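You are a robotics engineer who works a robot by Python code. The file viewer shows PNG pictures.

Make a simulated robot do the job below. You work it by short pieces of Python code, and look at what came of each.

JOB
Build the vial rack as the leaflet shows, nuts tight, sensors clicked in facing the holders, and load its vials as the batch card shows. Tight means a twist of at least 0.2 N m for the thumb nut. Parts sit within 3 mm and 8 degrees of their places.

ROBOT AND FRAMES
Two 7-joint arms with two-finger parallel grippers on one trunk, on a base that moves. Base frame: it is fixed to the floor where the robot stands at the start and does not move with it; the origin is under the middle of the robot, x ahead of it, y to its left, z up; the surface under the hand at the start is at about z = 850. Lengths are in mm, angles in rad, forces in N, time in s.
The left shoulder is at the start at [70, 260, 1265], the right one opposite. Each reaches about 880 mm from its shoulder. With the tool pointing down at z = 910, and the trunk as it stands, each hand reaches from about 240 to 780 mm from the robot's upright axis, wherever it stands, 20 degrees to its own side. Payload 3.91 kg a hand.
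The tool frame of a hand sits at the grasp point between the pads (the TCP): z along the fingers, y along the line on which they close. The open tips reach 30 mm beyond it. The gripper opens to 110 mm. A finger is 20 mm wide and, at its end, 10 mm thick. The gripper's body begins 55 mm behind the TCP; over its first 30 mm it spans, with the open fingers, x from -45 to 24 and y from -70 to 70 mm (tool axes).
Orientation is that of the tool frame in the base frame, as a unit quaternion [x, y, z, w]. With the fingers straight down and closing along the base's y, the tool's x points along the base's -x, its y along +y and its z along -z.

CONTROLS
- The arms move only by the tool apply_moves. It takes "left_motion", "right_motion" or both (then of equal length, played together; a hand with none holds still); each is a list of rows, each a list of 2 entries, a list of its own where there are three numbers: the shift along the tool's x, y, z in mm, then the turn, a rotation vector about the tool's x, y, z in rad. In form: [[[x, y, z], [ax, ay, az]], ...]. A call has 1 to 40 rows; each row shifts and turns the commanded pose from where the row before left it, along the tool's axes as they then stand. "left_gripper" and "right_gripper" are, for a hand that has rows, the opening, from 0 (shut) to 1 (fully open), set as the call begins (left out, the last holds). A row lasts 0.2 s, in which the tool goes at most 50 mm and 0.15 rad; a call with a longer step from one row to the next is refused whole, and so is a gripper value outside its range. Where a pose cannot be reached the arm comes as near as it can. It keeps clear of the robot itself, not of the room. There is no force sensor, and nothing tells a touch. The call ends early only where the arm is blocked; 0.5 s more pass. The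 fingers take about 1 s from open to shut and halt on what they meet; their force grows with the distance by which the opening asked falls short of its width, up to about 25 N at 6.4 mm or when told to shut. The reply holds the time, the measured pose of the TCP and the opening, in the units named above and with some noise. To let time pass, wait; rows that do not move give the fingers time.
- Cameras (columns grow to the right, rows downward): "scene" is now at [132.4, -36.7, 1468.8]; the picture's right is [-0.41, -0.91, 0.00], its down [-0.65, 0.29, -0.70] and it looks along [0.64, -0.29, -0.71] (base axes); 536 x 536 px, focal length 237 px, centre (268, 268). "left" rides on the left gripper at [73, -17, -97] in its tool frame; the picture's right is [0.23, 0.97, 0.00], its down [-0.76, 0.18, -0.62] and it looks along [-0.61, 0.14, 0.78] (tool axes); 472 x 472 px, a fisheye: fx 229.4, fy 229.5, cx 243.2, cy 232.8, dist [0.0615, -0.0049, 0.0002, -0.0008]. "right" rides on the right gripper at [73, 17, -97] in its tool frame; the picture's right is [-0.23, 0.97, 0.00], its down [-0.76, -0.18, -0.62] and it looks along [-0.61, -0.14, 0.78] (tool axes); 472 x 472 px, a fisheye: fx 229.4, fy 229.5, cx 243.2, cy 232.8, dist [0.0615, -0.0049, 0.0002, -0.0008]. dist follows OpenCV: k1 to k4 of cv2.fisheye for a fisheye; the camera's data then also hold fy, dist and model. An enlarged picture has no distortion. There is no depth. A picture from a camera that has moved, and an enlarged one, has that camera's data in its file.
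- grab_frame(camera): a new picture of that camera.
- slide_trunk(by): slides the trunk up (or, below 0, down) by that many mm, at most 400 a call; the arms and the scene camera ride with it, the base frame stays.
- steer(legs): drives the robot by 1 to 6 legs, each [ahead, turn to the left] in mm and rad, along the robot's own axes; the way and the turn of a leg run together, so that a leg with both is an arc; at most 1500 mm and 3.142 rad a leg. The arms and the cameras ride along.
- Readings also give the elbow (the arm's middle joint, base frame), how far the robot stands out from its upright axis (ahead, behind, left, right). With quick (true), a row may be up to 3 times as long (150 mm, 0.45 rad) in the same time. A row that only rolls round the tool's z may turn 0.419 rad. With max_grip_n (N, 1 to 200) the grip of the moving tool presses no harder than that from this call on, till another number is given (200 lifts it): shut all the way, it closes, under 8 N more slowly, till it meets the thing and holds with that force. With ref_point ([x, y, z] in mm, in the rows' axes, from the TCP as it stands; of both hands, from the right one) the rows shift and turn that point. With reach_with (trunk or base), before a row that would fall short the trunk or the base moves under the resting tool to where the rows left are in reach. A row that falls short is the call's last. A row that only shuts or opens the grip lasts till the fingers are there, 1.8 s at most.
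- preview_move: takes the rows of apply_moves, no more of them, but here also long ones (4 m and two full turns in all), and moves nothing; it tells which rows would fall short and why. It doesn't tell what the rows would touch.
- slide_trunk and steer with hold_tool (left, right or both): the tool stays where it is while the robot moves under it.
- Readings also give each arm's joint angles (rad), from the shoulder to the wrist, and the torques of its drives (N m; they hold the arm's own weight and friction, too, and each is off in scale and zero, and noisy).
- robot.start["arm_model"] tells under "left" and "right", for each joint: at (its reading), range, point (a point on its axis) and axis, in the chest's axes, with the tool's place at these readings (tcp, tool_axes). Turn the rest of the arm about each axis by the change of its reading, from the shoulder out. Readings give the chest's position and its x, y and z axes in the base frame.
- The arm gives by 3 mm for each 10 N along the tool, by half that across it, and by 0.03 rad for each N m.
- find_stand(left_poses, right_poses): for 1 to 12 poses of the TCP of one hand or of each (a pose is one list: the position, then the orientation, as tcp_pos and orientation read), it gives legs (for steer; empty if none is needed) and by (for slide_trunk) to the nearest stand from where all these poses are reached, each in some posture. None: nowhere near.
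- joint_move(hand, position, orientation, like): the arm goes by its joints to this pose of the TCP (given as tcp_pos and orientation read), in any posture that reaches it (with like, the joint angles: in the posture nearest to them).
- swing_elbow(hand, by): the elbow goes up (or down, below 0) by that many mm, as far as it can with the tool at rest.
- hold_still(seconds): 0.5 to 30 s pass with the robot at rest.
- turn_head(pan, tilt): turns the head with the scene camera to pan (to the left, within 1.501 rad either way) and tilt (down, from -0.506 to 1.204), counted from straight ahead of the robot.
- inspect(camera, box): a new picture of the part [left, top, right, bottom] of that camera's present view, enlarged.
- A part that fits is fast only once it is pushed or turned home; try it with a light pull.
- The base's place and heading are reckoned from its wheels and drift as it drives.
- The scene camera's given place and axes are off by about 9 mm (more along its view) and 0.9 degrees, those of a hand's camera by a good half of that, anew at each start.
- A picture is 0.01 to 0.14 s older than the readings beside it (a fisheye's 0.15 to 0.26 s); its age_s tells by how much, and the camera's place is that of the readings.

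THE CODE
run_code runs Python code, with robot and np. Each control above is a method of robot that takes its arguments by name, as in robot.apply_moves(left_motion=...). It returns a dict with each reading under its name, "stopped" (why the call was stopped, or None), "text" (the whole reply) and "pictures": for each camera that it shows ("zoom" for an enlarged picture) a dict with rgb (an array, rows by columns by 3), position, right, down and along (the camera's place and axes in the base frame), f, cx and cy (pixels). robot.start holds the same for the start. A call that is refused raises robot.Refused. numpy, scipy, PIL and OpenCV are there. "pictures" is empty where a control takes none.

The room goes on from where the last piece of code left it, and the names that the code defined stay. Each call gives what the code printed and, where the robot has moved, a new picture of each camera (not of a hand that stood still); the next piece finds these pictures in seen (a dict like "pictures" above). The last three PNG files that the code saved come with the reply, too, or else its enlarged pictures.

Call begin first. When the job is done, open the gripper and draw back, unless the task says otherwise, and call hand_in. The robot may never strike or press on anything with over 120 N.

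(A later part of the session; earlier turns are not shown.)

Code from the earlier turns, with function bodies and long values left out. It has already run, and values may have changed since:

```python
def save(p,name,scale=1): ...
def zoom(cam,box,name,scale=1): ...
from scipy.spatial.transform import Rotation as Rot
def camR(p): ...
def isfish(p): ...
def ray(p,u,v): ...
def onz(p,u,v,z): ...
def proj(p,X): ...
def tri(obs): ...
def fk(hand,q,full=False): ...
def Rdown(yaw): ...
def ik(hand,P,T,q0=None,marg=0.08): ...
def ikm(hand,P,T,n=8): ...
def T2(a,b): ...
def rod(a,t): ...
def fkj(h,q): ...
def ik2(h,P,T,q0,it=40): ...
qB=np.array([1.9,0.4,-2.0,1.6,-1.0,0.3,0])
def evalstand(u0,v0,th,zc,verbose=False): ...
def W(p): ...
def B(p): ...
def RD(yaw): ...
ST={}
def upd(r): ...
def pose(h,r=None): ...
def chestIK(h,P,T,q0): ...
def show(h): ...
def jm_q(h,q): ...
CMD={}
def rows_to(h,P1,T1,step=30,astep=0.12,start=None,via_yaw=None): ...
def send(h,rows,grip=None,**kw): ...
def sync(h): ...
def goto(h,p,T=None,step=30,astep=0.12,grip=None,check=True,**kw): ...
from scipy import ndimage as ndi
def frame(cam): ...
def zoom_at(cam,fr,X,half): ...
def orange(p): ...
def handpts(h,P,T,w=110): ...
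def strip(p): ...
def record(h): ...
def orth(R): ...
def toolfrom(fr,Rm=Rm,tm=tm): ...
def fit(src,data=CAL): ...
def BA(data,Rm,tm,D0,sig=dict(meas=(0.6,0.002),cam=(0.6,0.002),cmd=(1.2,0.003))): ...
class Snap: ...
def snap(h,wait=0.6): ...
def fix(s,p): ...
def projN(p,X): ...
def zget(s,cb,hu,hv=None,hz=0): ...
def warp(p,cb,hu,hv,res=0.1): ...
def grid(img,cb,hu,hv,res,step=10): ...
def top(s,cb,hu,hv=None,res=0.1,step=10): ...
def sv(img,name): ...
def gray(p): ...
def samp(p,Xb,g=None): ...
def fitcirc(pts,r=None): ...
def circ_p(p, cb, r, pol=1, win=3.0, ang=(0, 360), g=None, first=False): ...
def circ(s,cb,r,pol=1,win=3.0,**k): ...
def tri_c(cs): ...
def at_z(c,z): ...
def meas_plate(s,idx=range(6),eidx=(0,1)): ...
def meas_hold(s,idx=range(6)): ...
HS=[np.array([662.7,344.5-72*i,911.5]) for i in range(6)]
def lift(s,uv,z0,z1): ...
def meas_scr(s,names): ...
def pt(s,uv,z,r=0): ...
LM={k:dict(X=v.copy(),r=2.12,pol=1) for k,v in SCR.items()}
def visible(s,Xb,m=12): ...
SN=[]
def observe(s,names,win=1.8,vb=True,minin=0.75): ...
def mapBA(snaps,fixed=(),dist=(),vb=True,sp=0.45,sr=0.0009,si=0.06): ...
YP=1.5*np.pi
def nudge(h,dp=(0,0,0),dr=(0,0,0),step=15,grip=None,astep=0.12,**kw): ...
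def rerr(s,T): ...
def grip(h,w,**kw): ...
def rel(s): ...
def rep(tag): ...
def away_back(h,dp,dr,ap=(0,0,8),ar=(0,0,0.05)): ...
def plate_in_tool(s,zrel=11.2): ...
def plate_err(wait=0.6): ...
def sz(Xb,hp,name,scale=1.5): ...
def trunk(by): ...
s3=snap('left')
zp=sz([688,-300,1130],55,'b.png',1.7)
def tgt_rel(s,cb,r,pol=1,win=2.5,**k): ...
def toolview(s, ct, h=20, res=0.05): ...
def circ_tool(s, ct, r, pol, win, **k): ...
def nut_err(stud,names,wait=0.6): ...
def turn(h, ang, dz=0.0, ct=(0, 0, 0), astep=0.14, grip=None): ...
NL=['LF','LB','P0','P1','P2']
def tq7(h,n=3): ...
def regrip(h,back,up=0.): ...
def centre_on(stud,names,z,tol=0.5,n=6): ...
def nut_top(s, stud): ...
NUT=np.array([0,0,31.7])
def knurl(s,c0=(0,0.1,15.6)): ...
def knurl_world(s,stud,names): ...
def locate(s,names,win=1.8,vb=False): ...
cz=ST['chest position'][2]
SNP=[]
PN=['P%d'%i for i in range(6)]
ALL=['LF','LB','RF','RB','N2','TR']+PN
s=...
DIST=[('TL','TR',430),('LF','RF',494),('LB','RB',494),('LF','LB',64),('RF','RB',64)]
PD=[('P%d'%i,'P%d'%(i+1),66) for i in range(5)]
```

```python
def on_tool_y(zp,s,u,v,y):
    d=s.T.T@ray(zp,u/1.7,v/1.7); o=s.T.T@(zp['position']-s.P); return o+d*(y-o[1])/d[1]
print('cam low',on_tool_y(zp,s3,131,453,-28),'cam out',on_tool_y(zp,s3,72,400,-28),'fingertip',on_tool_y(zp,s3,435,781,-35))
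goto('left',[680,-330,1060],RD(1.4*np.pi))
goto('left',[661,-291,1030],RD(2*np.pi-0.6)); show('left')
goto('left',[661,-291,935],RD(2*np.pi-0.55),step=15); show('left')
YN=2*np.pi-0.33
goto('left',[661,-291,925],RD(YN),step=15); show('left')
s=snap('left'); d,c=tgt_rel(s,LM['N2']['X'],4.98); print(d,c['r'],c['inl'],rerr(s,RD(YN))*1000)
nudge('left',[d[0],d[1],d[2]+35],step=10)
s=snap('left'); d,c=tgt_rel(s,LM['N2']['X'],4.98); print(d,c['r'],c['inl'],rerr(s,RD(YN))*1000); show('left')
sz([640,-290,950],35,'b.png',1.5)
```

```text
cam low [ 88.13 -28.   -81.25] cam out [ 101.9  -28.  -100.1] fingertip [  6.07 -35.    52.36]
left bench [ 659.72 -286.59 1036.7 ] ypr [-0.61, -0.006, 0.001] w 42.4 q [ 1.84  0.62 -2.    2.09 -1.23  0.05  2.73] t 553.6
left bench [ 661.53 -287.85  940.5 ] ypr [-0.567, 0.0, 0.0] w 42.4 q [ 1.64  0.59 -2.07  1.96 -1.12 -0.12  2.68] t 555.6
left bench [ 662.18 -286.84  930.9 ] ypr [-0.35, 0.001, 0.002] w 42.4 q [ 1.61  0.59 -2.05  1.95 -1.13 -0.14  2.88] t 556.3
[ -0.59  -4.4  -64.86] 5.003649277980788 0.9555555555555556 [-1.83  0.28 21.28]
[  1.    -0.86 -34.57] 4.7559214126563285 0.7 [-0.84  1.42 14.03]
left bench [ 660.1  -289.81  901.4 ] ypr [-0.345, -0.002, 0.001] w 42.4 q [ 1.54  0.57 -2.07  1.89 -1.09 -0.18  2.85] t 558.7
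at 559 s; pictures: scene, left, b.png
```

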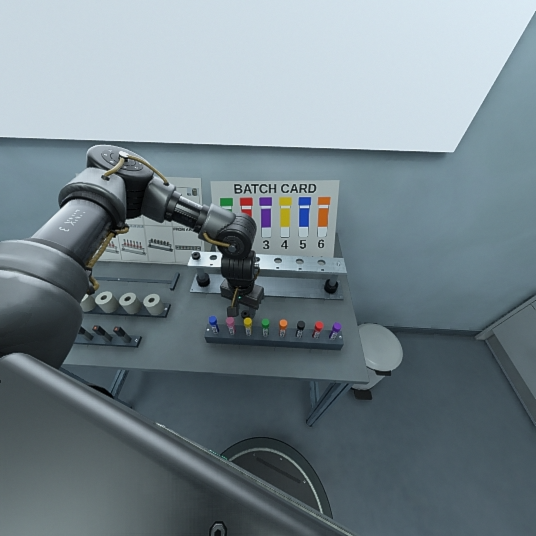

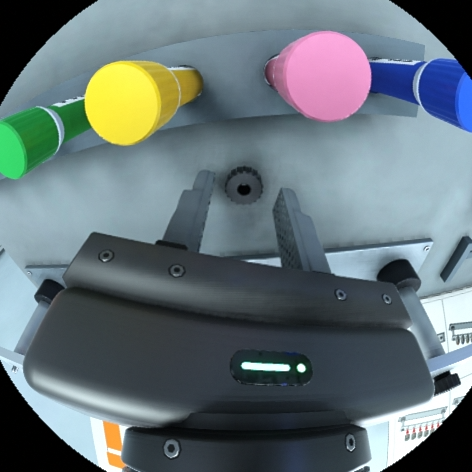

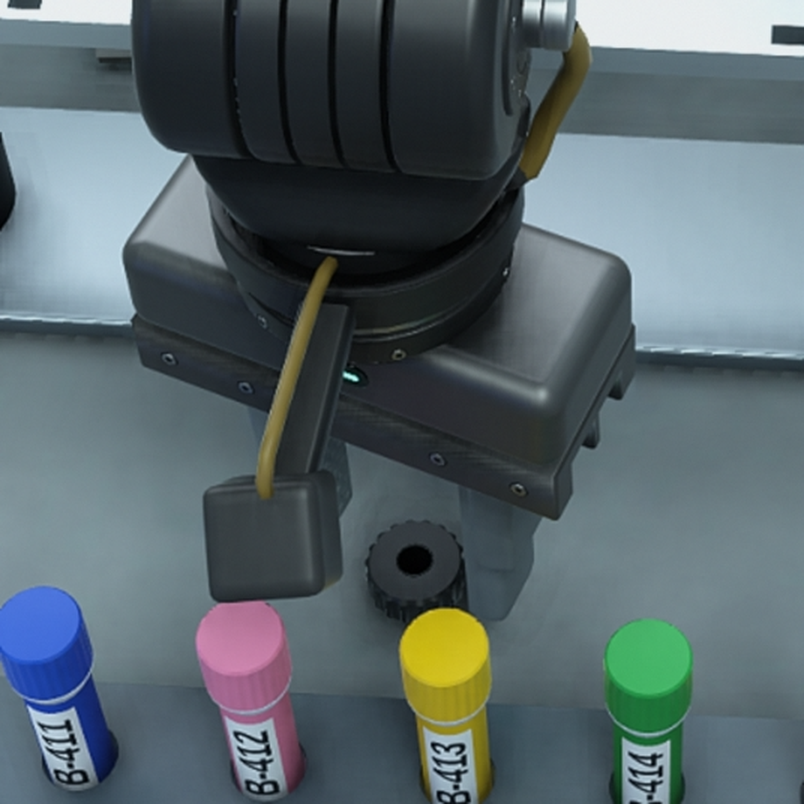

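```python
def resync(h):
    s=snap(h); CMD[h]=(s.P.copy(),s.T.copy()); return s
s=resync('left')
nudge('left',[d[0]-0.3,d[1],d[2]+17.3],step=6)
for it in range(3):
    s=snap('left'); d,c=tgt_rel(s,LM['N2']['X'],4.98); print(d,c['r'],c['inl'])
    if np.hypot(d[0]-0.3,d[1])<0.9 and abs(d[2]+17)<1.2: break
    nudge('left',[0.8*(d[0]-0.3),0.8*d[1],0.8*(d[2]+17.2)])
sz([640,-290,950],35,'b.png',1.2)
print(grip('left',0))
nudge('left',[0,0,42],step=10); turn('left',0.3)
nudge('left',[0,0,125],step=25); show('left')
s=snap('left'); sv(toolview(s,[0,0,17]),'a.png')
c=circ_tool(s,[0,0,17],12.05,-1,1.2); print(c['c'],c['r'],c['inl'])
c=circ_tool(s,[0,0,17],4.9,1,1.2); print(c['c'],c['r'],c['inl'])
```

```text
[  0.42   2.02 -16.96] 4.709845504015263 0.7333333333333333
[ -0.6   -0.08 -17.08] 4.720796419728112 0.7555555555555555
[  0.27   0.04 -17.96] 4.730071135212357 0.7555555555555555
24.6
left bench [ 659.04 -290.1  1052.5 ] ypr [-0.645, -0.002, 0.001] w 24.6 q [ 1.87  0.62 -1.98  2.09 -1.25  0.09  2.71] t 568.3
[ 0.82 -0.05 17.  ] 11.928808809417024 0.6333333333333333
[ 0.76  0.02 17.  ] 4.98443274602298 1.0
at 569 s; pictures: scene, left, b.png, a.png
```

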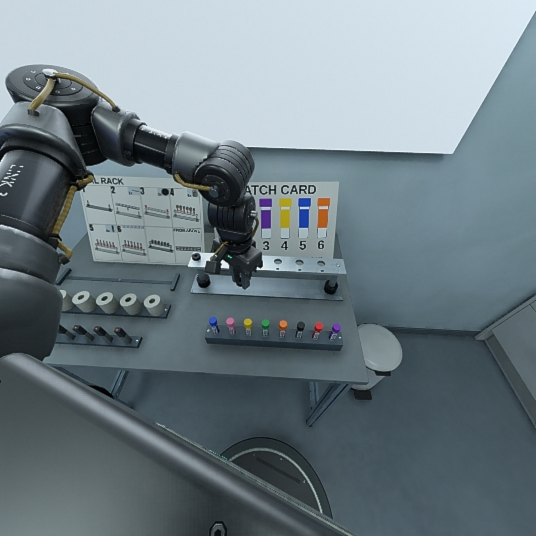

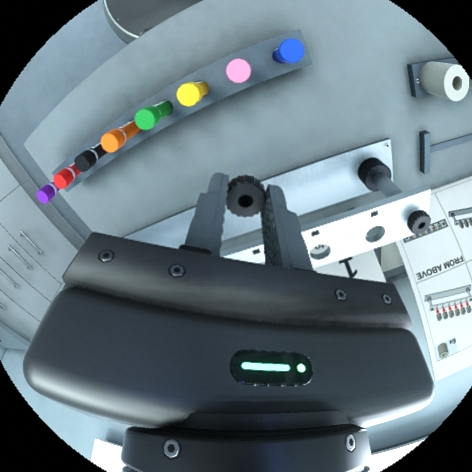

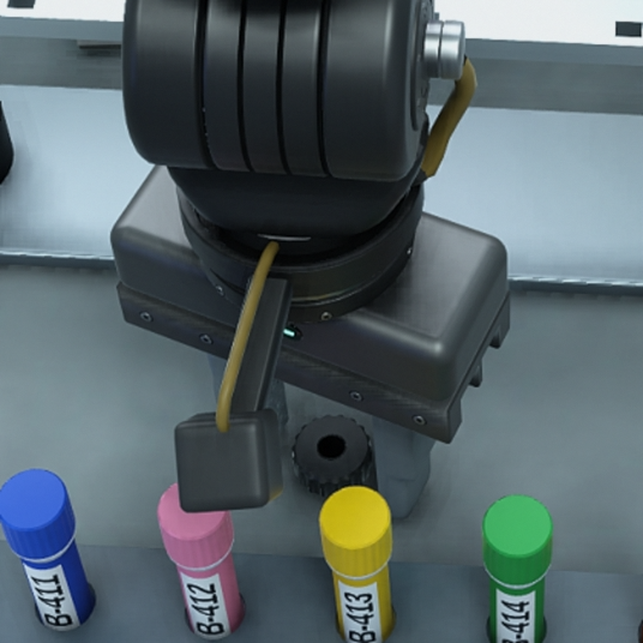

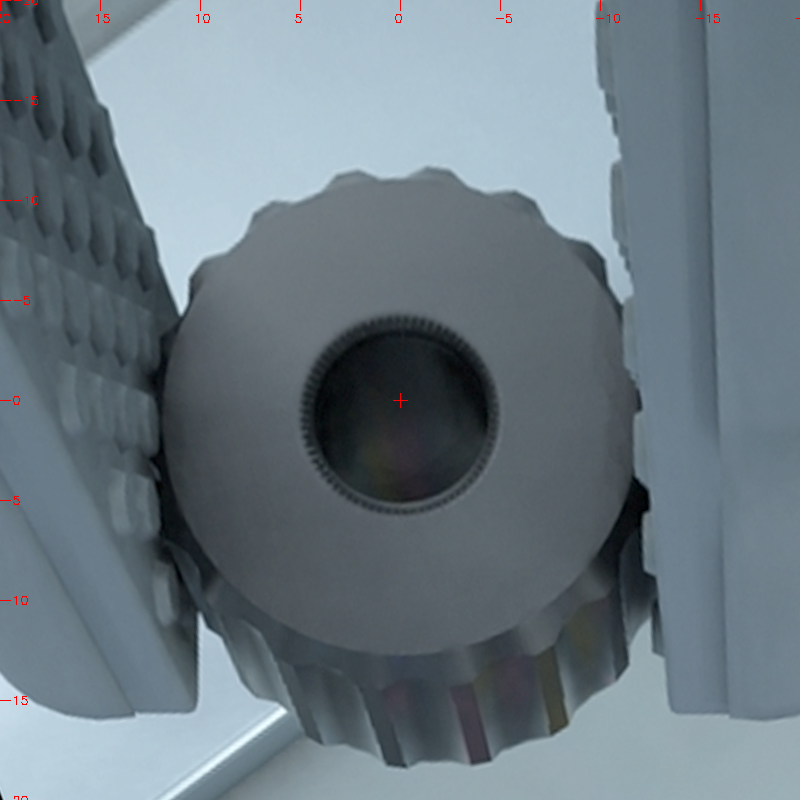

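```python
NUT=np.array([0.2,0.15,34.0]); NR=['RF','RB','P3','P4','P5']
resync('left')
goto('left',[740,-420,1060],RD(2*np.pi-0.65))
goto('left',[777,-563,1045],RD(2*np.pi-0.3)); show('left')
e,tilt,s=nut_err('TR',NR)
nudge('left',[-e[0],-e[1],3-e[2]],[tilt[0],tilt[1],0],step=10)
for it in range(8):
    e,tilt,s=nut_err('TR',NR)
    if np.hypot(*e[:2])<0.55: break
    nudge('left',[-0.8*e[0],-0.8*e[1],0.8*(2.5-e[2])])
show('left')
trunk(-e[2]-1); e,tilt,s=nut_err('TR',NR); z0=s.Pb[2]-s.cmd[0][2]
for k in range(4):
    trunk(-1.2); e,tilt,s=nut_err('TR',NR)
    if s.Pb[2]-s.cmd[0][2]>z0+0.9 and e[2]<-2.5: break
sv(toolview(s,[0,0,18]),'a.png')
```

```text
left bench [ 776.8  -563.69 1045.5 ] ypr [-0.304, -0.003, -0.003] w 24.6 q [ 1.69 -0.33 -2.37  0.49 -1.21  0.78  2.54] t 573.7
err [-2.33  1.23 25.16] tilt [3.26 1.17] ['RF', 'P3', 'P4', 'P5'] corr [-0.83 -0.26 -0.74] z-cmd 0.20 tq [22.73, 1.16, 1.5, -4.75, 0.1, 0.14, 0.04]
err [ 0.53 -0.18  2.05] tilt [3.23 1.3 ] ['RF', 'P3', 'P4', 'P5'] corr [-0.32 -0.56  0.02] z-cmd -0.75 tq [23.0, 0.13, 1.04, -5.03, 0.08, 0.14, 0.03]
err [ 0.46 -0.42  1.87] tilt [3.25 0.91] ['RF', 'P3', 'P4', 'P5'] corr [-0.33 -0.32  0.05] z-cmd -1.29 tq [22.58, 0.32, 1.12, -5.15, 0.1, 0.06, 0.03]
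err [-0.28 -0.81  2.54] tilt [2.86 1.21] ['RF', 'P3', 'P4', 'P5'] corr [-0.43  0.31 -0.12] z-cmd -1.13 tq [23.05, 0.35, 0.98, -4.98, 0.09, 0.14, 0.02]
err [-0.16 -0.05  2.38] tilt [2.49 1.19] ['RF', 'P3', 'P4', 'P5'] corr [-0.72  0.25  0.29] z-cmd -1.26 tq [22.97, 0.02, 1.21, -5.0, 0.09, 0.15, 0.03]
left bench [ 779.18 -564.06 1022.1 ] ypr [-0.304, -0.002, -0.001] w 24.6 q [ 1.64 -0.34 -2.44  0.46 -1.14  0.81  2.57] t 579.7
err [ 0.16  0.34 -1.  ] tilt [2.68 0.83] ['RF', 'P3', 'P4', 'P5'] corr [ 0.27  0.34 -0.12] z-cmd -1.26 tq [22.9, 0.27, 1.16, -5.01, 0.08, 0.11, 0.01]
err [ 0.24  0.15 -2.13] tilt [2.7  0.87] ['RF', 'P3', 'P4', 'P5'] corr [-1.05  0.16  0.21] z-cmd -1.19 tq [22.79, 0.54, 1.19, -4.79, 0.08, 0.13, 0.03]
err [ 0.24  0.   -3.08] tilt [1.75 0.86] ['RF', 'P3', 'P4', 'P5'] corr [-0.39 -0.62 -0.19] z-cmd -0.94 tq [22.57, 0.07, 1.05, -4.99, -0.03, 0.21, 0.09]
err [ 0.26  0.03 -3.11] tilt [-1.15  1.01] ['RF', 'P3', 'P4', 'P5'] corr [-0.23 -0.18  0.05] z-cmd 0.23 tq [20.95, 0.17, 1.31, -4.24, -0.05, 0.24, 0.06]
at 585 s; pictures: scene, right, left, a.png
```

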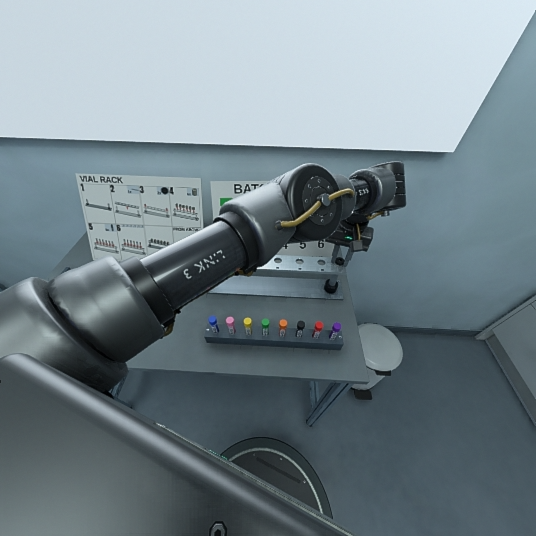

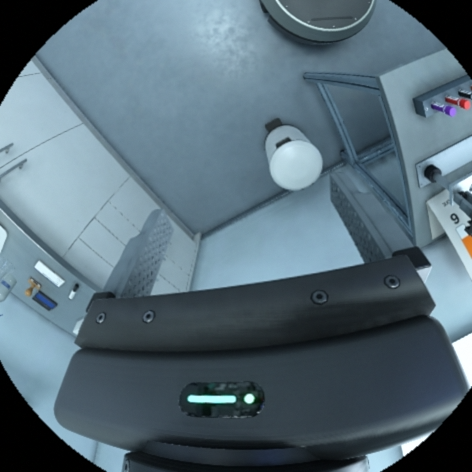

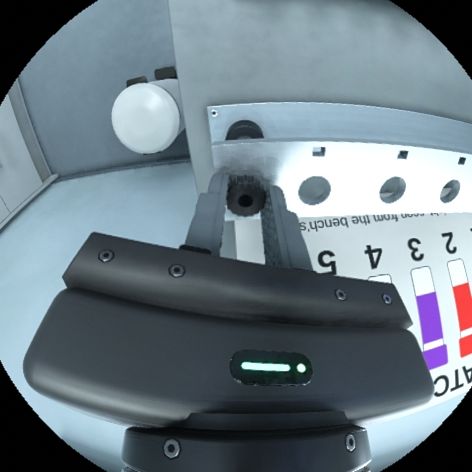

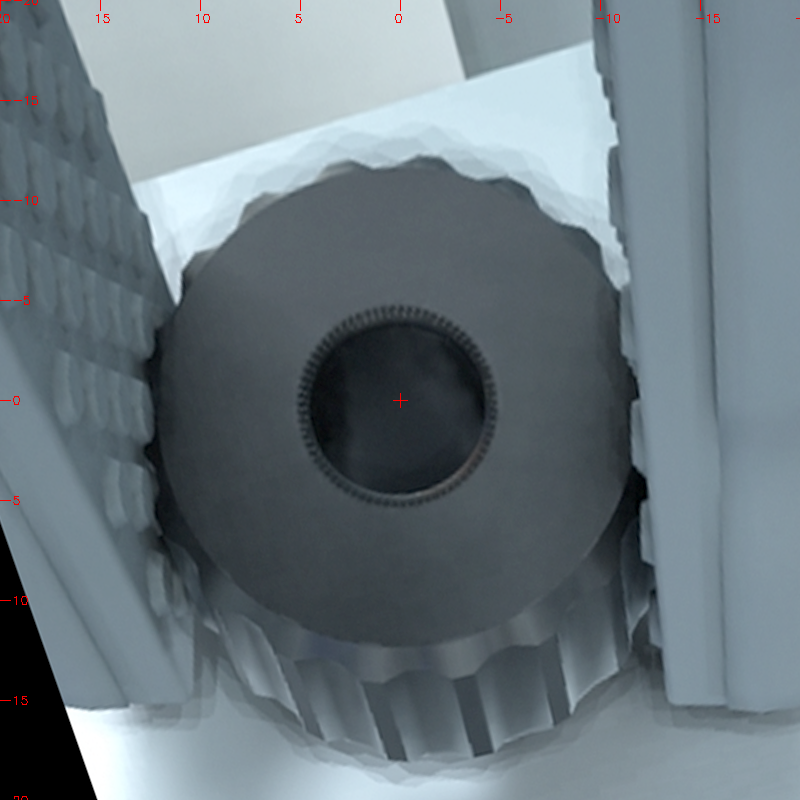

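```python
for k in range(4):
    turn('left',1.32,-1.25*1.32/6.283,NUT); e,tilt,s=nut_err('TR',NR); print('   q',ST['left_joint angles'],ST['left_gripper_width'])
sv(toolview(s,[0,0,18]),'a.png')
```

```text
err [ 0.12 -0.34 -3.74] tilt [1.37 1.6 ] ['P5'] corr [-0.33  0.31 -0.1 ] z-cmd -0.13 tq [22.56, 1.67, 1.21, -4.74, -0.26, 0.07, 0.05]
   q [1.719, -0.302, -2.524, 0.677, -0.916, 0.827, 1.494] 24.6
err [-0.2  -0.19 -3.7 ] tilt [1.06 3.92] ['RB', 'P3', 'P4'] corr [-0.15  1.02  0.06] z-cmd 0.16 tq [21.69, 0.99, 1.65, -4.93, 0.19, 0.06, 0.01]
   q [1.749, -0.298, -2.581, 0.744, -0.806, 0.841, 0.276] 24.4
err [-0.19  0.1  -3.81] tilt [-0.98 -6.61] ['RF', 'RB'] corr [-0.83 -0.23 -0.15] z-cmd 0.31 tq [23.36, 1.65, 1.0, -6.1, 0.17, -0.26, 0.04]
   q [1.737, -0.304, -2.58, 0.712, -0.829, 0.86, -1.072] 24.4
err [ 0.07  0.39 -4.42] tilt [-1.79  1.41] ['RF', 'RB'] corr [-1.11 -0.14 -0.1 ] z-cmd -0.03 tq [23.02, 1.09, 1.58, -5.4, 0.22, 0.11, 0.08]
   q [1.74, -0.302, -2.58, 0.724, -0.824, 0.85, -2.379] 24.4
at 597 s; pictures: scene, left, a.png
```

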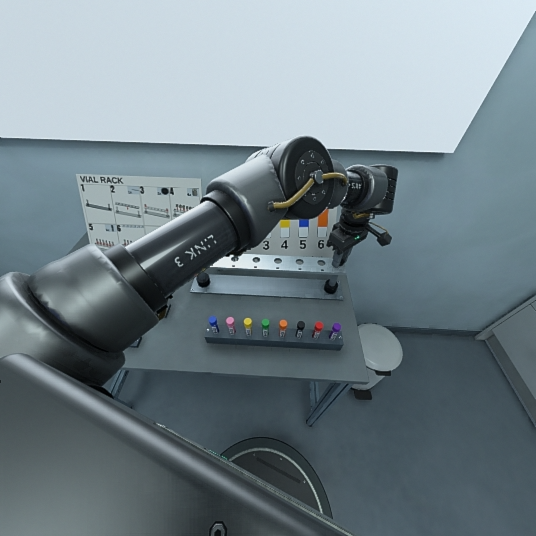

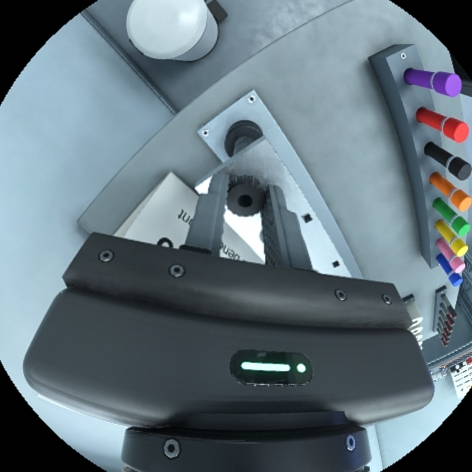

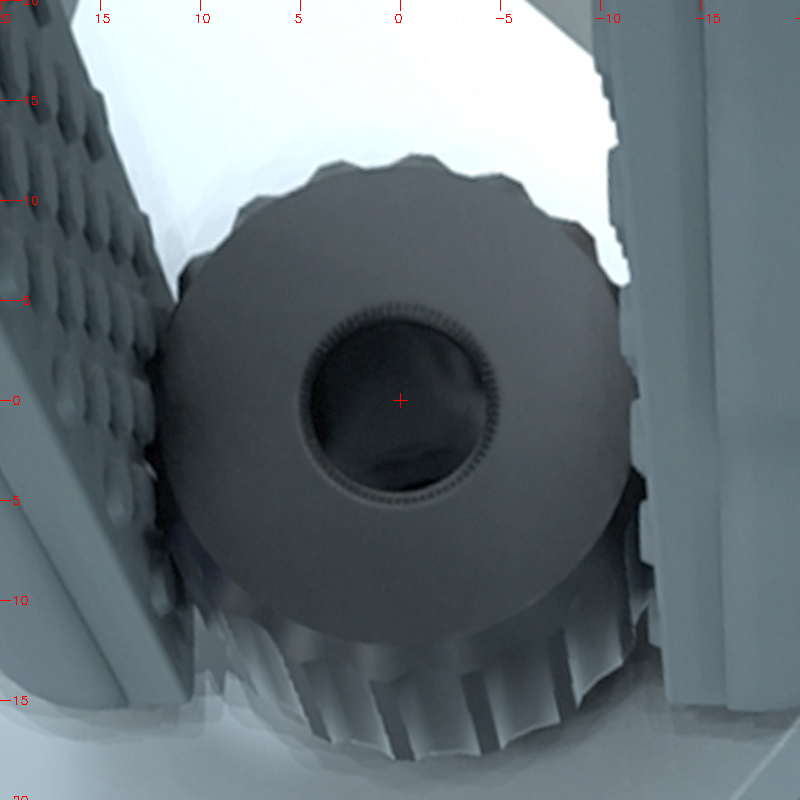

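```python
TH=5.28; NUT=np.array([0,0,32.])
def ntop(): return 986.0-3.1-1.25*TH/6.283+16
back=5.2
for st,ang in enumerate((5.1,5.1,5.1,2.6)):
    grip('left',42); turn('left',-back,0,NUT,astep=0.145)
    s=centre_on('TR',NR,ntop()+16,tol=0.7,n=4); print('nut top',nut_top(s,'TR'),'expected',ntop())
    grip('left',0); v=[]
    n=int(np.ceil(ang/1.3))
    for k in range(n):
        r=turn('left',ang/n,-1.25*ang/n/6.283,NUT); TH+=ang/n; v.append(r['left_joint torques'][6])
    print(st,TH,v,ST['left_joint angles']); back=ang
s=snap('left'); sv(toolview(s,[0,0,16]),'a.png')
```

```text
centre [-0.37 -0.31  1.22] [-4.29 -2.76] ['RF', 'P3', 'P4', 'P5']
  centre [ 0.62  0.28 -0.13] [-4.66 -2.46] ['RF', 'P3', 'P4', 'P5']
nut top (np.float64(998.2023495605418), np.float64(12.02444710847278), 0.4888888888888889) expected 997.8495463950342
0 10.38 [-0.04, -0.03, -0.03, -0.02] [1.731, -0.304, -2.578, 0.716, -0.831, 0.846, -2.293]
  centre [ 0.02 -0.2   2.35] [-4.71 -1.38] ['RF', 'P3', 'P4', 'P5']
  centre [0.92 0.61 0.14] [-5.04 -0.93] ['RF', 'P3', 'P4', 'P5']
  centre [ 0.28 -0.    0.65] [ 3.31 -1.69] ['RF', 'P3', 'P4', 'P5']
nut top (np.float64(996.4225678164614), np.float64(11.920670831118054), 0.4888888888888889) expected 996.8349037084196
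1 15.480000000000002 [0.01, -0.03, 0.07, -0.03] [1.723, -0.305, -2.576, 0.7, -0.836, 0.853, -2.306]
  centre [ 0.1  -0.22  0.62] [ 1.92 -1.86] ['RF', 'P4', 'P5']
nut top (np.float64(995.4098901090479), np.float64(11.934967594581511), 0.4888888888888889) expected 995.8202610218049
2 20.58 [0.08, 0.02, 0.06, 0.04] [1.731, -0.302, -2.573, 0.716, -0.833, 0.845, -2.292]
  centre [-0.42 -0.19  2.36] [ 3.21 -0.3 ] ['RF', 'P3', 'P4', 'P5']
  centre [ 0.77  0.33 -0.08] [ 3.05 -0.18] ['RF', 'P4', 'P5']
  centre [-0.17  0.03  0.77] [2.88 0.12] ['RF', 'P4', 'P5']
  centre [-0.1  -0.3  -0.44] [ 2.97 -0.2 ] ['RF', 'P4', 'P5']
nut top (np.float64(994.9781860028345), np.float64(12.00263503043075), 0.4666666666666667) expected 994.8056183351902
3 23.18 [0.01, -0.04] [1.719, -0.3, -2.553, 0.705, -0.857, 0.829, 0.18]
at 681 s; pictures: scene, left, a.png
```

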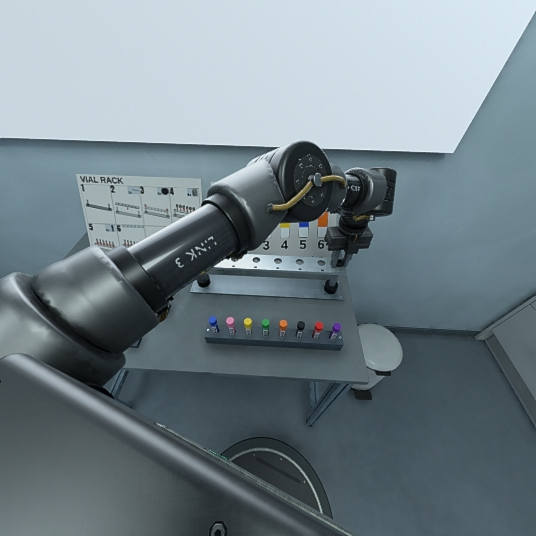

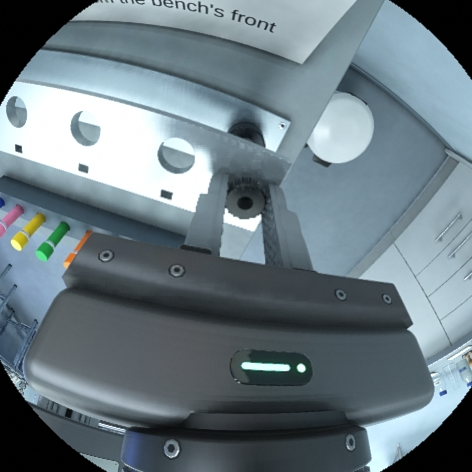

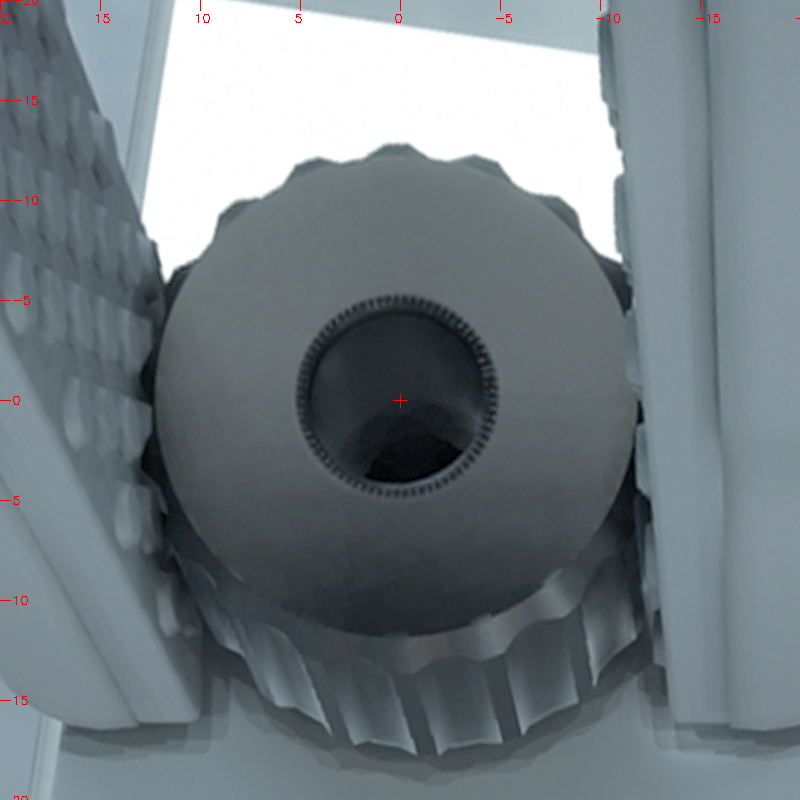

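```python
grip('left',42); turn('left',-2.5,0,NUT,astep=0.145)
s=centre_on('TR',NR,1010.0,tol=0.6,n=5)
grip('left',0); tot=0; hi=0
for k in range(17):
    r=turn('left',0.29,-0.058 if tot<2.3 else 0,NUT,astep=0.148); tot+=0.29; t7=r['left_joint torques'][6]; s=snap('left',0)
    print(round(tot,2),t7,ST['left_gripper_width'],'knurl %.1f'%knurl(s))
    hi+= t7<-0.12
    if hi>=4: break
grip('left',42); turn('left',-1.5,0,NUT); s=centre_on('TR',NR,1009.6,tol=0.6,n=4); print(knurl_world(s,'TR',NR))
for rep_ in range(3):
    grip('left',0); v=[]
    for a in (0.29,0.29,0.29):
        r=turn('left',a,0,NUT,astep=0.148); v.append(r['left_joint torques'][6])
    grip('left',42); turn('left',-0.87,0,NUT); s=centre_on('TR',NR,1009.6,tol=0.8,n=3); print(v,knurl_world(s,'TR',NR),s.Pb)
sv(toolview(s,[0,0,16]),'a.png')
```

```text
centre [-0.66 -0.5   0.01] [ 2.59 -1.6 ] ['RF', 'P4', 'P5']
  centre [ 0.45  0.36 -0.18] [ 2.45 -1.74] ['RF', 'P4', 'P5']
0.29 0.06 24.5 knurl 6.3
0.58 0.01 24.5 knurl 5.8
0.87 -0.04 24.5 knurl 7.3
1.16 0.0 24.5 knurl 6.8
1.45 0.07 24.5 knurl 6.7
1.74 -0.08 24.5 knurl 7.1
2.03 -0.11 24.5 knurl 7.1
2.32 -0.16 24.5 knurl 7.1
2.61 -0.07 24.5 knurl 7.1
2.9 -0.23 24.5 knurl 8.4
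3.19 -0.29 24.3 knurl -9.5
3.48 -0.21 25.2 knurl -0.2
  centre [-0.26  0.33  0.09] [7.25 2.23] ['RB', 'P4']
(4.61, 12.98, 0.36)
  centre [-0.2   0.09 -0.48] [1.84 0.97] ['RB', 'P4']
[-0.31, -0.13, -0.23] (2.37, 13.03, 0.37) [ 778.38 -565.   1009.12]
  centre [-0.23 -0.05  0.61] [3.37 1.61] ['RB', 'P4']
[-0.26, -0.15, -0.3] (0.51, 13.01, 0.37) [ 778.34 -565.12 1010.21]
  centre [0.01 0.45 0.74] [ 8.01 -0.22] ['RB', 'P4']
  centre [ 0.29 -0.27  0.41] [-1.84 -1.24] ['RB', 'P4']
[-0.1, -0.16, -0.31] (18.71, 13.0, 0.37) [ 778.91 -565.44 1010.01]
at 726 s; pictures: scene, left, a.png
```

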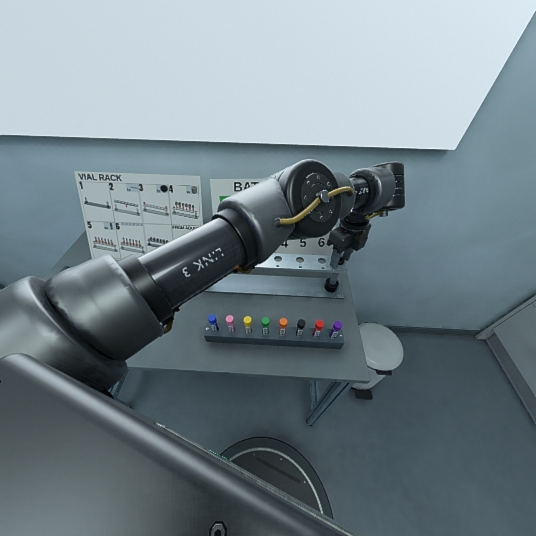

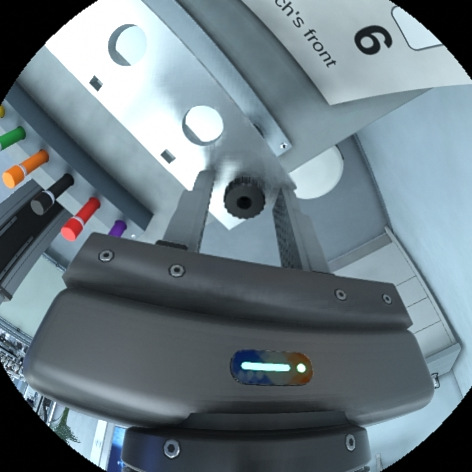

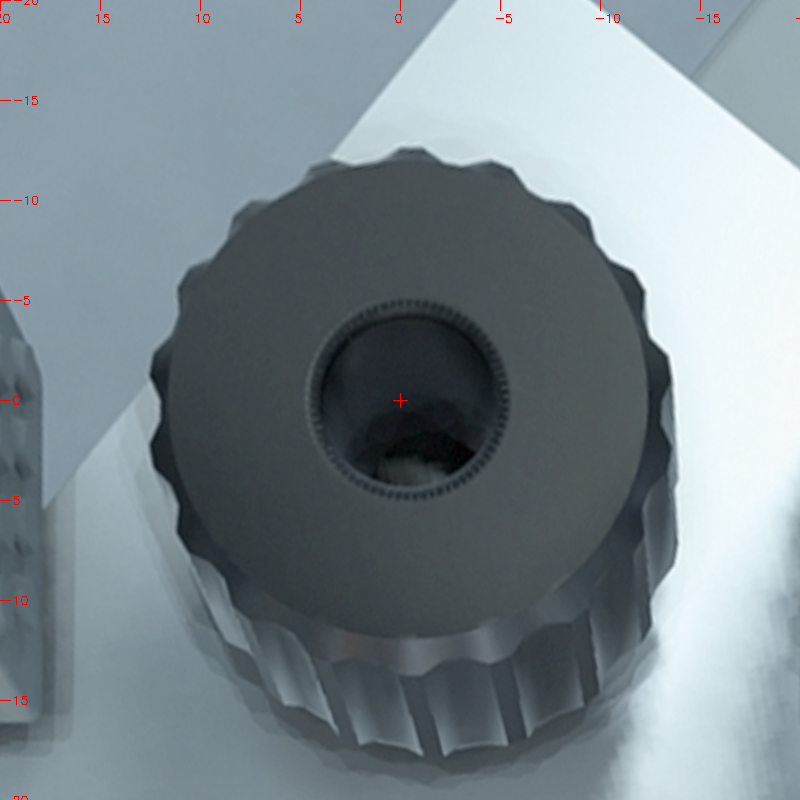

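```python
nudge('left',[-3,3,50],step=15); resync('left')
def rect_p(p,cb,hu,hv,pol=1,win=1.5):
    c=np.array(cb[:2],float); g=gray(p); h=[hu,hv]; good=[]
    for w in (win,0.6):
        ed={}; good=[]
        for ax in (0,1):
            for sg in (-1,1):
                t=np.linspace(-0.65,0.65,15)*h[1-ax]; rs=np.arange(h[ax]-w,h[ax]+w,0.02)
                X=np.zeros((len(t),len(rs),3)); X[...,2]=cb[2]; X[...,ax]=c[ax]+sg*rs[None]; X[...,1-ax]=c[1-ax]+t[:,None]
                d=pol*ndi.gaussian_filter1d(samp(p,X,g),5,axis=1,order=1); k=rs[d.argmax(1)]; m=rs[d.mean(0).argmax()]
                ed[ax,sg]=m; good.append(np.mean(abs(k-m)<0.12))
        for ax in (0,1): c[ax]+=(ed[ax,1]-ed[ax,-1])/2; h[ax]=(ed[ax,1]+ed[ax,-1])/2
    return dict(o=B(p['position']),c=np.r_[c,cb[2]],r=h[0],h=np.array(h),inl=float(np.mean(good)))
def observe(s,names,win=1.8,vb=True,minin=0.75):
    if not hasattr(s,'obs'): s.obs={}; SN.append(s)
    for n in names:
        L=LM[n]
        if not visible(s,L['X']): continue
        try:
            if 'h' in L:
                c=rect_p(fix(s,zget(s,L['X'],max(L['h'])+4)),L['X'],*L['h'],pol=L['pol'],win=min(win,1.5)); ok=c['inl']>minin and abs(c['h']-L['h']).max()<0.13
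            else:
                c=circ(s,L['X'],L['r'],L['pol'],win=win); ok=c['inl']>minin and abs(c['r']-L['r'])<0.1+0.012*L['r']
        except Exception as ex: continue
        if vb: print(n,c['c']-L['X'],np.round(c.get('h',c['r']),2),round(c['inl'],2),'' if ok else 'REJ')
        if ok: s.obs[n]=c
for i in range(6): LM['S%d'%i]=dict(X=LM['P%d'%i]['X']+[-30,0,0],h=np.array([3.35,4.38]),pol=1)
SLN=['S%d'%i for i in range(6)]
goto('left',[765,-520,1060],RD(1.1*np.pi)); goto('left',[750,-470,1050],RD(1.5*np.pi)); trunk(30)
s=snap('left'); observe(s,['RF','RB']+PN+SLN); SNP=[s]
sv(top(s,LM['S4']['X']+[12,0,0],28,28,0.07,5),'a.png')
```

```text
RF [-0.01 -0.83  0.  ] 2.05 1.0 
RB [ 0.76 -0.5   0.  ] 3.5 0.39 REJ
P3 [-0.26 -1.31  0.  ] 12.27 1.0 
P4 [-0.22 -1.07  0.  ] 12.26 1.0 
P5 [-0.18 -0.83  0.  ] 12.23 0.78 
S3 [-0.19 -1.36  0.  ] [3.34 4.4 ] 1.0 
S4 [-0.14 -1.06  0.  ] [3.29 4.42] 1.0 
S5 [-0.08 -0.92  0.  ] [3.31 4.32] 1.0
at 734 s; pictures: scene, right, left, a.png
```

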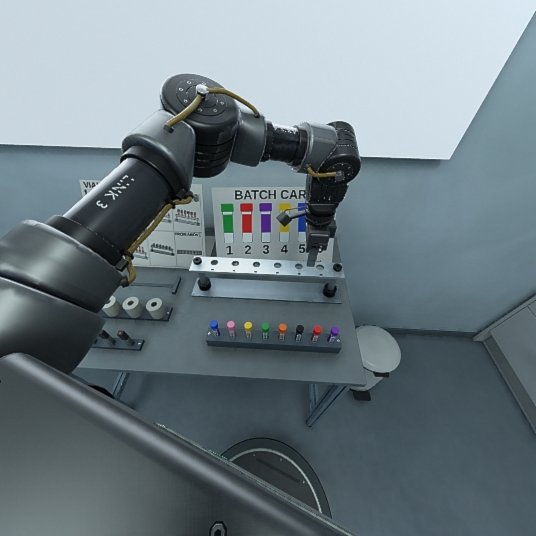

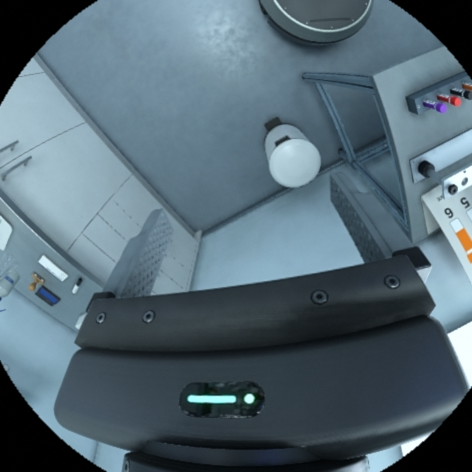

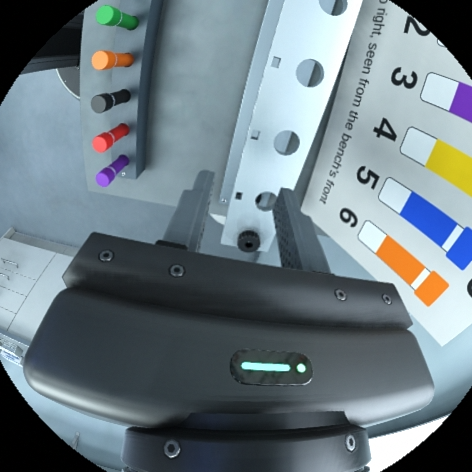

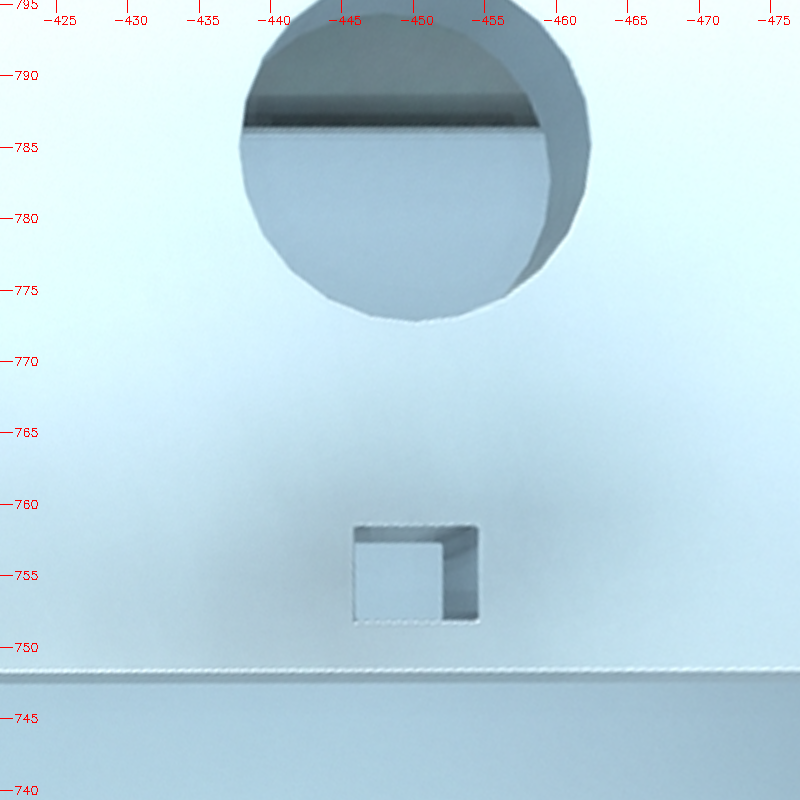

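```python
ALL=['LF','LB','RF','RB']+PN+SLN
for p_,yaw in (([740,-400,1060],2*np.pi-0.4),([740,-330,1060],1.5*np.pi),([740,-260,1060],2*np.pi-0.25),([750,-190,1060],1.5*np.pi),([740,-250,1070],np.pi)):
    goto('left',p_,RD(yaw)); s=snap('left'); observe(s,ALL,vb=False); SNP.append(s); print(list(s.obs))
for s_ in SN:
    if s_ not in SNP:
        for k in PN: s_.obs.pop(k,None)
mapBA(SN,dist=DIST+PD+[('P%d'%i,'S%d'%i,30) for i in range(6)],vb=False)
for k in LM: print(k,LM[k]['X'])
goto('left',[720,-120,1070],RD(YP)); goto('left',[680,-15,1040],RD(YP),grip=0.62); goto('left',[663,-15,990],RD(YP)); show('left')
s=snap('left'); o=meas_hold(s,(4,5))
sv(top(s,HS[5]+[0,20,0],35,55,0.1,5),'a.png')
```

```text
['LF', 'RF', 'P0', 'P1', 'P2', 'P5', 'S0', 'S1', 'S2', 'S3', 'S5']
['P1', 'P2', 'S1', 'S2', 'S3']
['LF', 'RF', 'P0', 'P1', 'P3', 'P4', 'P5', 'S0', 'S1', 'S2', 'S3', 'S4', 'S5']
['LF', 'LB', 'P0', 'P1', 'S0', 'S1']
['LB', 'RB', 'P0', 'P1', 'P2', 'P3', 'P4', 'P5', 'S0', 'S1', 'S2', 'S3', 'S4', 'S5']
LB [ 810.13 -103.1   859.86]
LF [ 746.13 -103.15  859.86]
RB [ 810.37 -597.11  859.86]
RF [ 746.37 -597.14  859.86]
N1 [ 687.65 -226.2   866.06]
N2 [ 661.05 -290.77  865.99]
TL [ 778.18 -135.13  985.92]
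TR [ 778.4  -565.14  985.93]
VL [ 585.4 -193.1  885. ]
VR [ 585.7 -568.   885. ]
P0 [ 784.69 -185.02  977.8 ]
P1 [ 784.8  -251.02  977.8 ]
P2 [ 784.89 -317.    977.79]
P3 [ 784.99 -383.01  977.79]
P4 [ 785.08 -449.01  977.8 ]
P5 [ 785.17 -515.02  977.81]
S0 [ 754.69 -185.07  977.8 ]
S1 [ 754.79 -251.06  977.8 ]
S2 [ 754.89 -317.04  977.79]
S3 [ 754.98 -383.06  977.79]
S4 [ 755.07 -449.04  977.81]
S5 [ 755.17 -515.09  977.81]
left bench [663.73 -14.64 989.7 ] ypr [-1.569, 0.002, 0.001] w 68.6 q [ 1.9   1.32 -2.25  2.01 -1.2  -0.08  0.99] t 756.4
H4 [662.57  56.81 911.5 ] 8.93 0.73
H5 [662.33 -15.07 911.5 ] 9.09 0.94
at 757 s; pictures: scene, left, a.png
```

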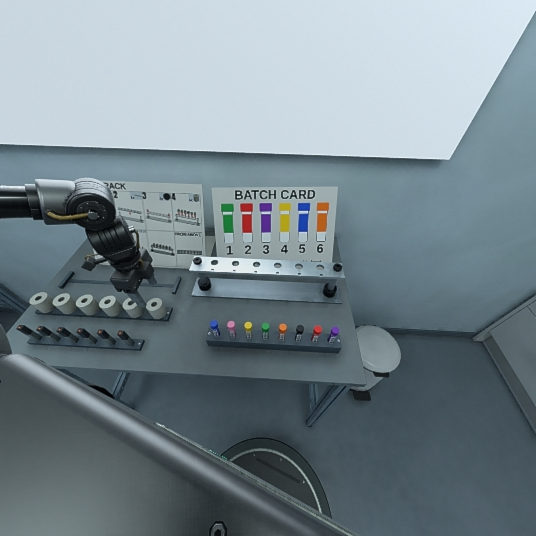

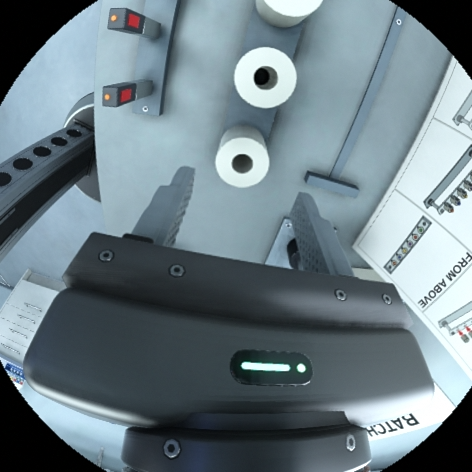

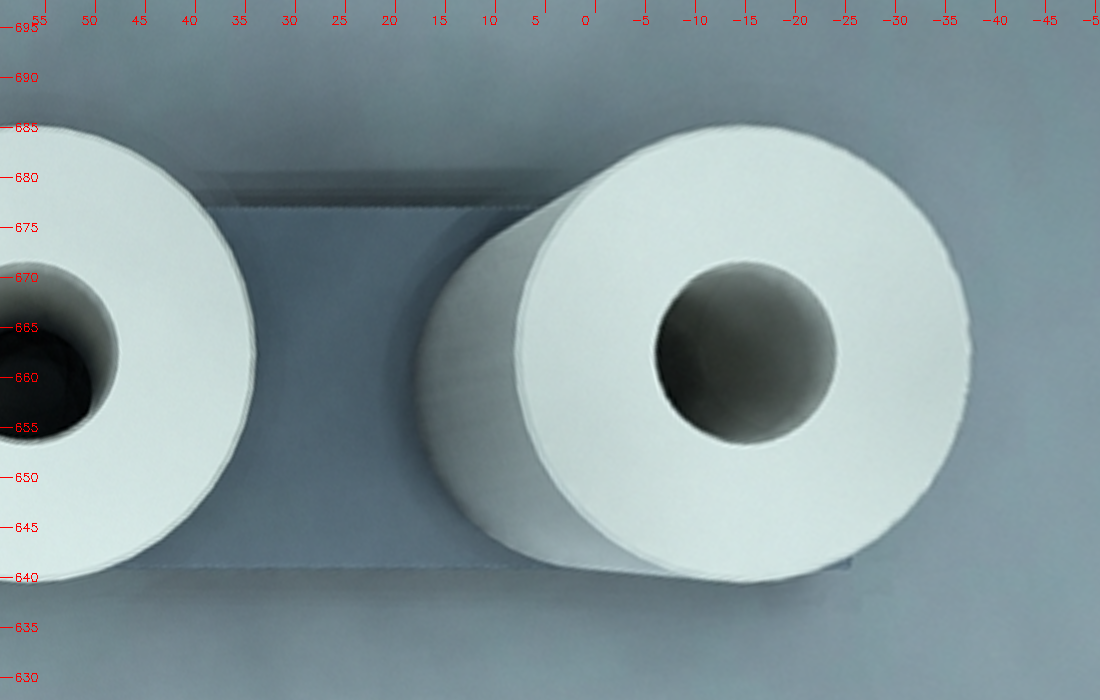

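```python
def holder_rel(s,cb):
    c=circ(s,cb,22.3,-1,win=2.5,ang=(0,360)); c2=circ(s,c['c'],9.1,1,win=1.2)
    return c2['c']-B(s.P),c,c2
def level(s,T,thr=0.004):
    r=rerr(s,T); return r*(abs(r)>thr)
resync('left')
d,c,c2=holder_rel(s,HS[5]); print(d,c['c'],c['r'],c['inl'],c2['r'],c2['inl'])
nudge('left',[d[0],d[1],d[2]+4],level(s,RD(YP)),step=15)
for it in range(4):
    s=snap('left'); d,c,c2=holder_rel(s,HS[5]); print(d,c['c']-B(s.P),c['r'],c['inl'],c2['r'],c2['inl'],rerr(s,RD(YP))*1000)
    if np.hypot(*d[:2])<0.8: break
    nudge('left',[0.8*d[0],0.8*d[1],0])
print(grip('left',0)); s=snap('left'); tq0=np.array(ST['left_joint torques']); Pg=B(s.P); print(Pg)
nudge('left',[0,0,6],step=3); s=snap('left'); print(B(s.P)-Pg,np.array(ST['left_joint torques'])-tq0)
nudge('left',[0,0,14],step=5); s=snap('left'); print(B(s.P)-Pg,np.array(ST['left_joint torques'])-tq0)
nudge('left',[0,0,50],step=15); s=snap('left')
sv(toolview(s,[0,0,4],32,0.07),'a.png'); sz(B(s.P)-[0,0,40],25,'b.png',1.5)
```

```text
[ -2.09   0.05 -78.52] [662.27 -14.68 911.5 ] 22.76799770957488 0.9666666666666667 9.080688336948281 0.9444444444444444
[ 0.59 -0.11 -4.62] [ 0.52  0.28 -4.62] 22.618317017209574 0.7333333333333333 9.076545416076083 0.9888888888888889 [-1.01  1.44 -1.06]
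45.4
[661.46 -14.74 916.72]
[ 0.52 -0.11  6.39] [-0.38 -0.59  0.08  0.03 -0.01  0.01 -0.03]
[ 0.9  -0.04 20.73] [-0.34 -1.26  0.24 -0.06  0.    0.01 -0.04]
at 766 s; pictures: scene, left, a.png, b.png
```

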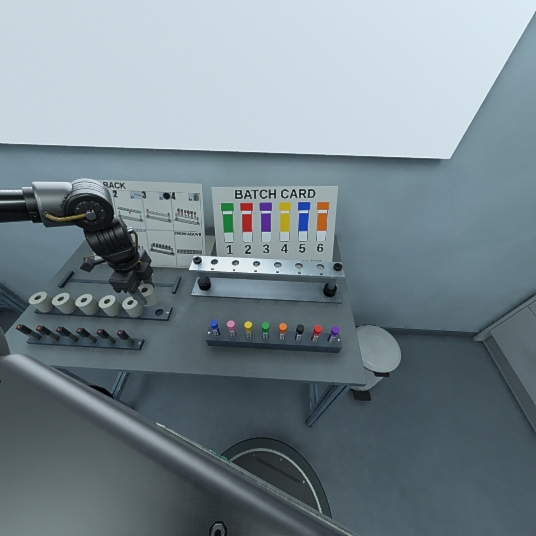

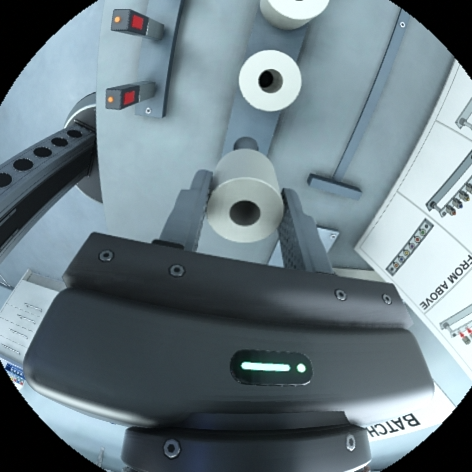

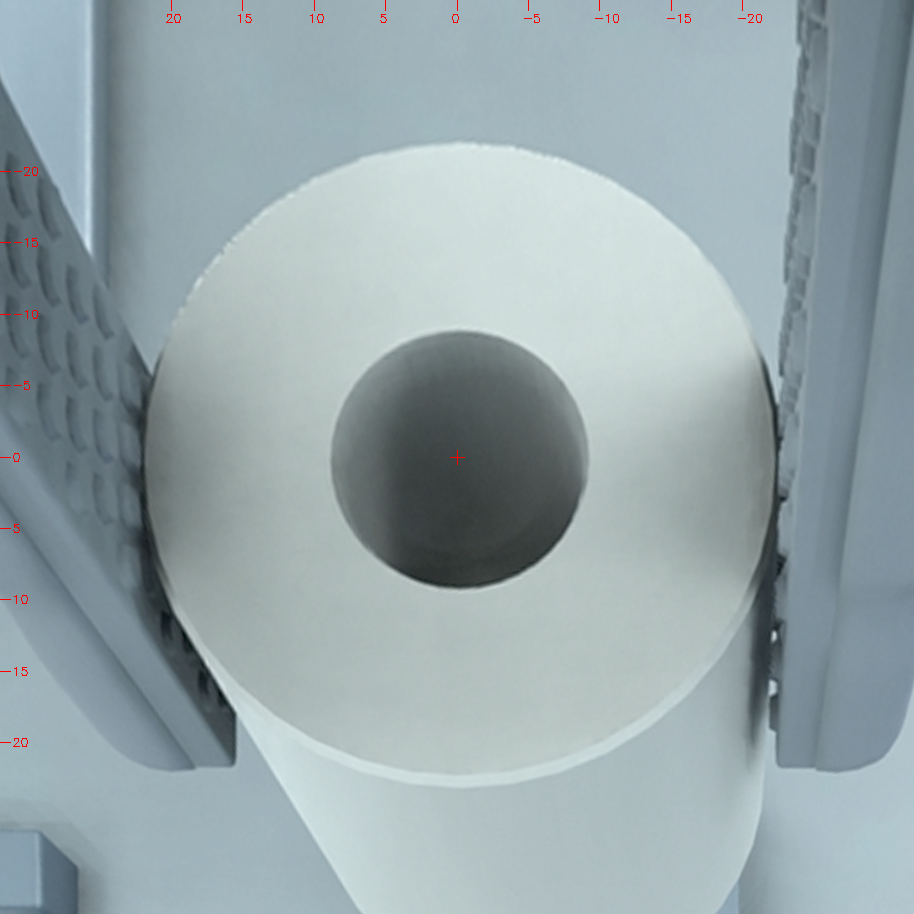

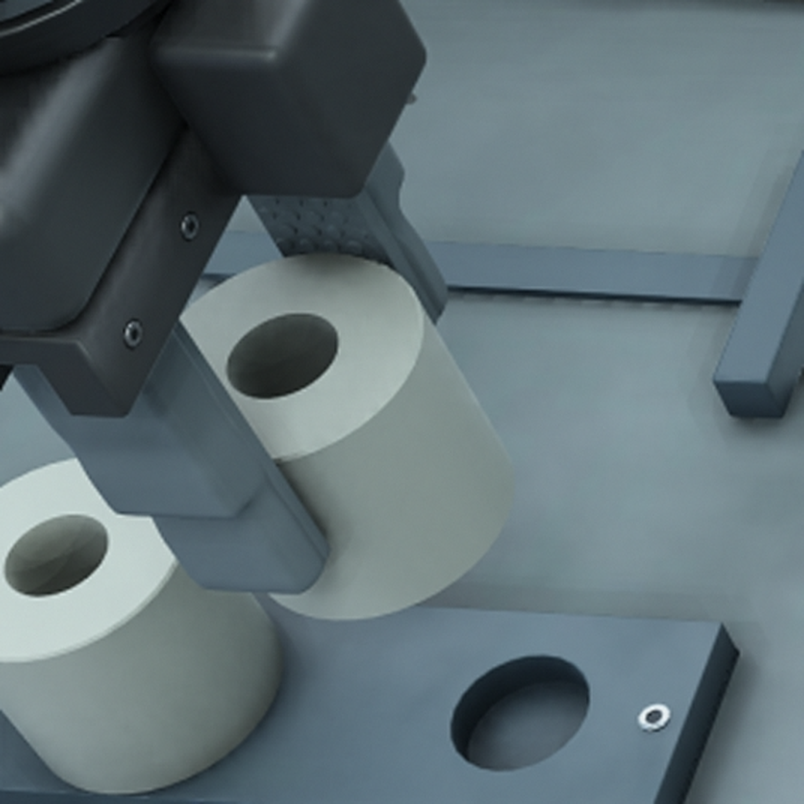

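```python
goto('left',[680,-15,1080],RD(YP)); goto('left',[690,-350,1130],RD(YP))
Tt=Rot.from_rotvec(W([0,0.85,0])).as_matrix()@RD(YP); print(B(Tt[:,2]))
goto('left',[660,-350,1170],Tt); show('left')
P,T=pose('left'); zp=sz(B(P+T@[0,0,45]),24,'b.png',1.7)
```

```text
[-0.75  0.   -0.66]
left bench [ 660.71 -351.17 1171.1 ] ypr [-1.571, 0.005, -0.851] w 45.4 q [ 2.    0.19 -2.44  1.33 -1.3   1.42  1.12] t 773.5
at 773 s; pictures: scene, left, b.png
```

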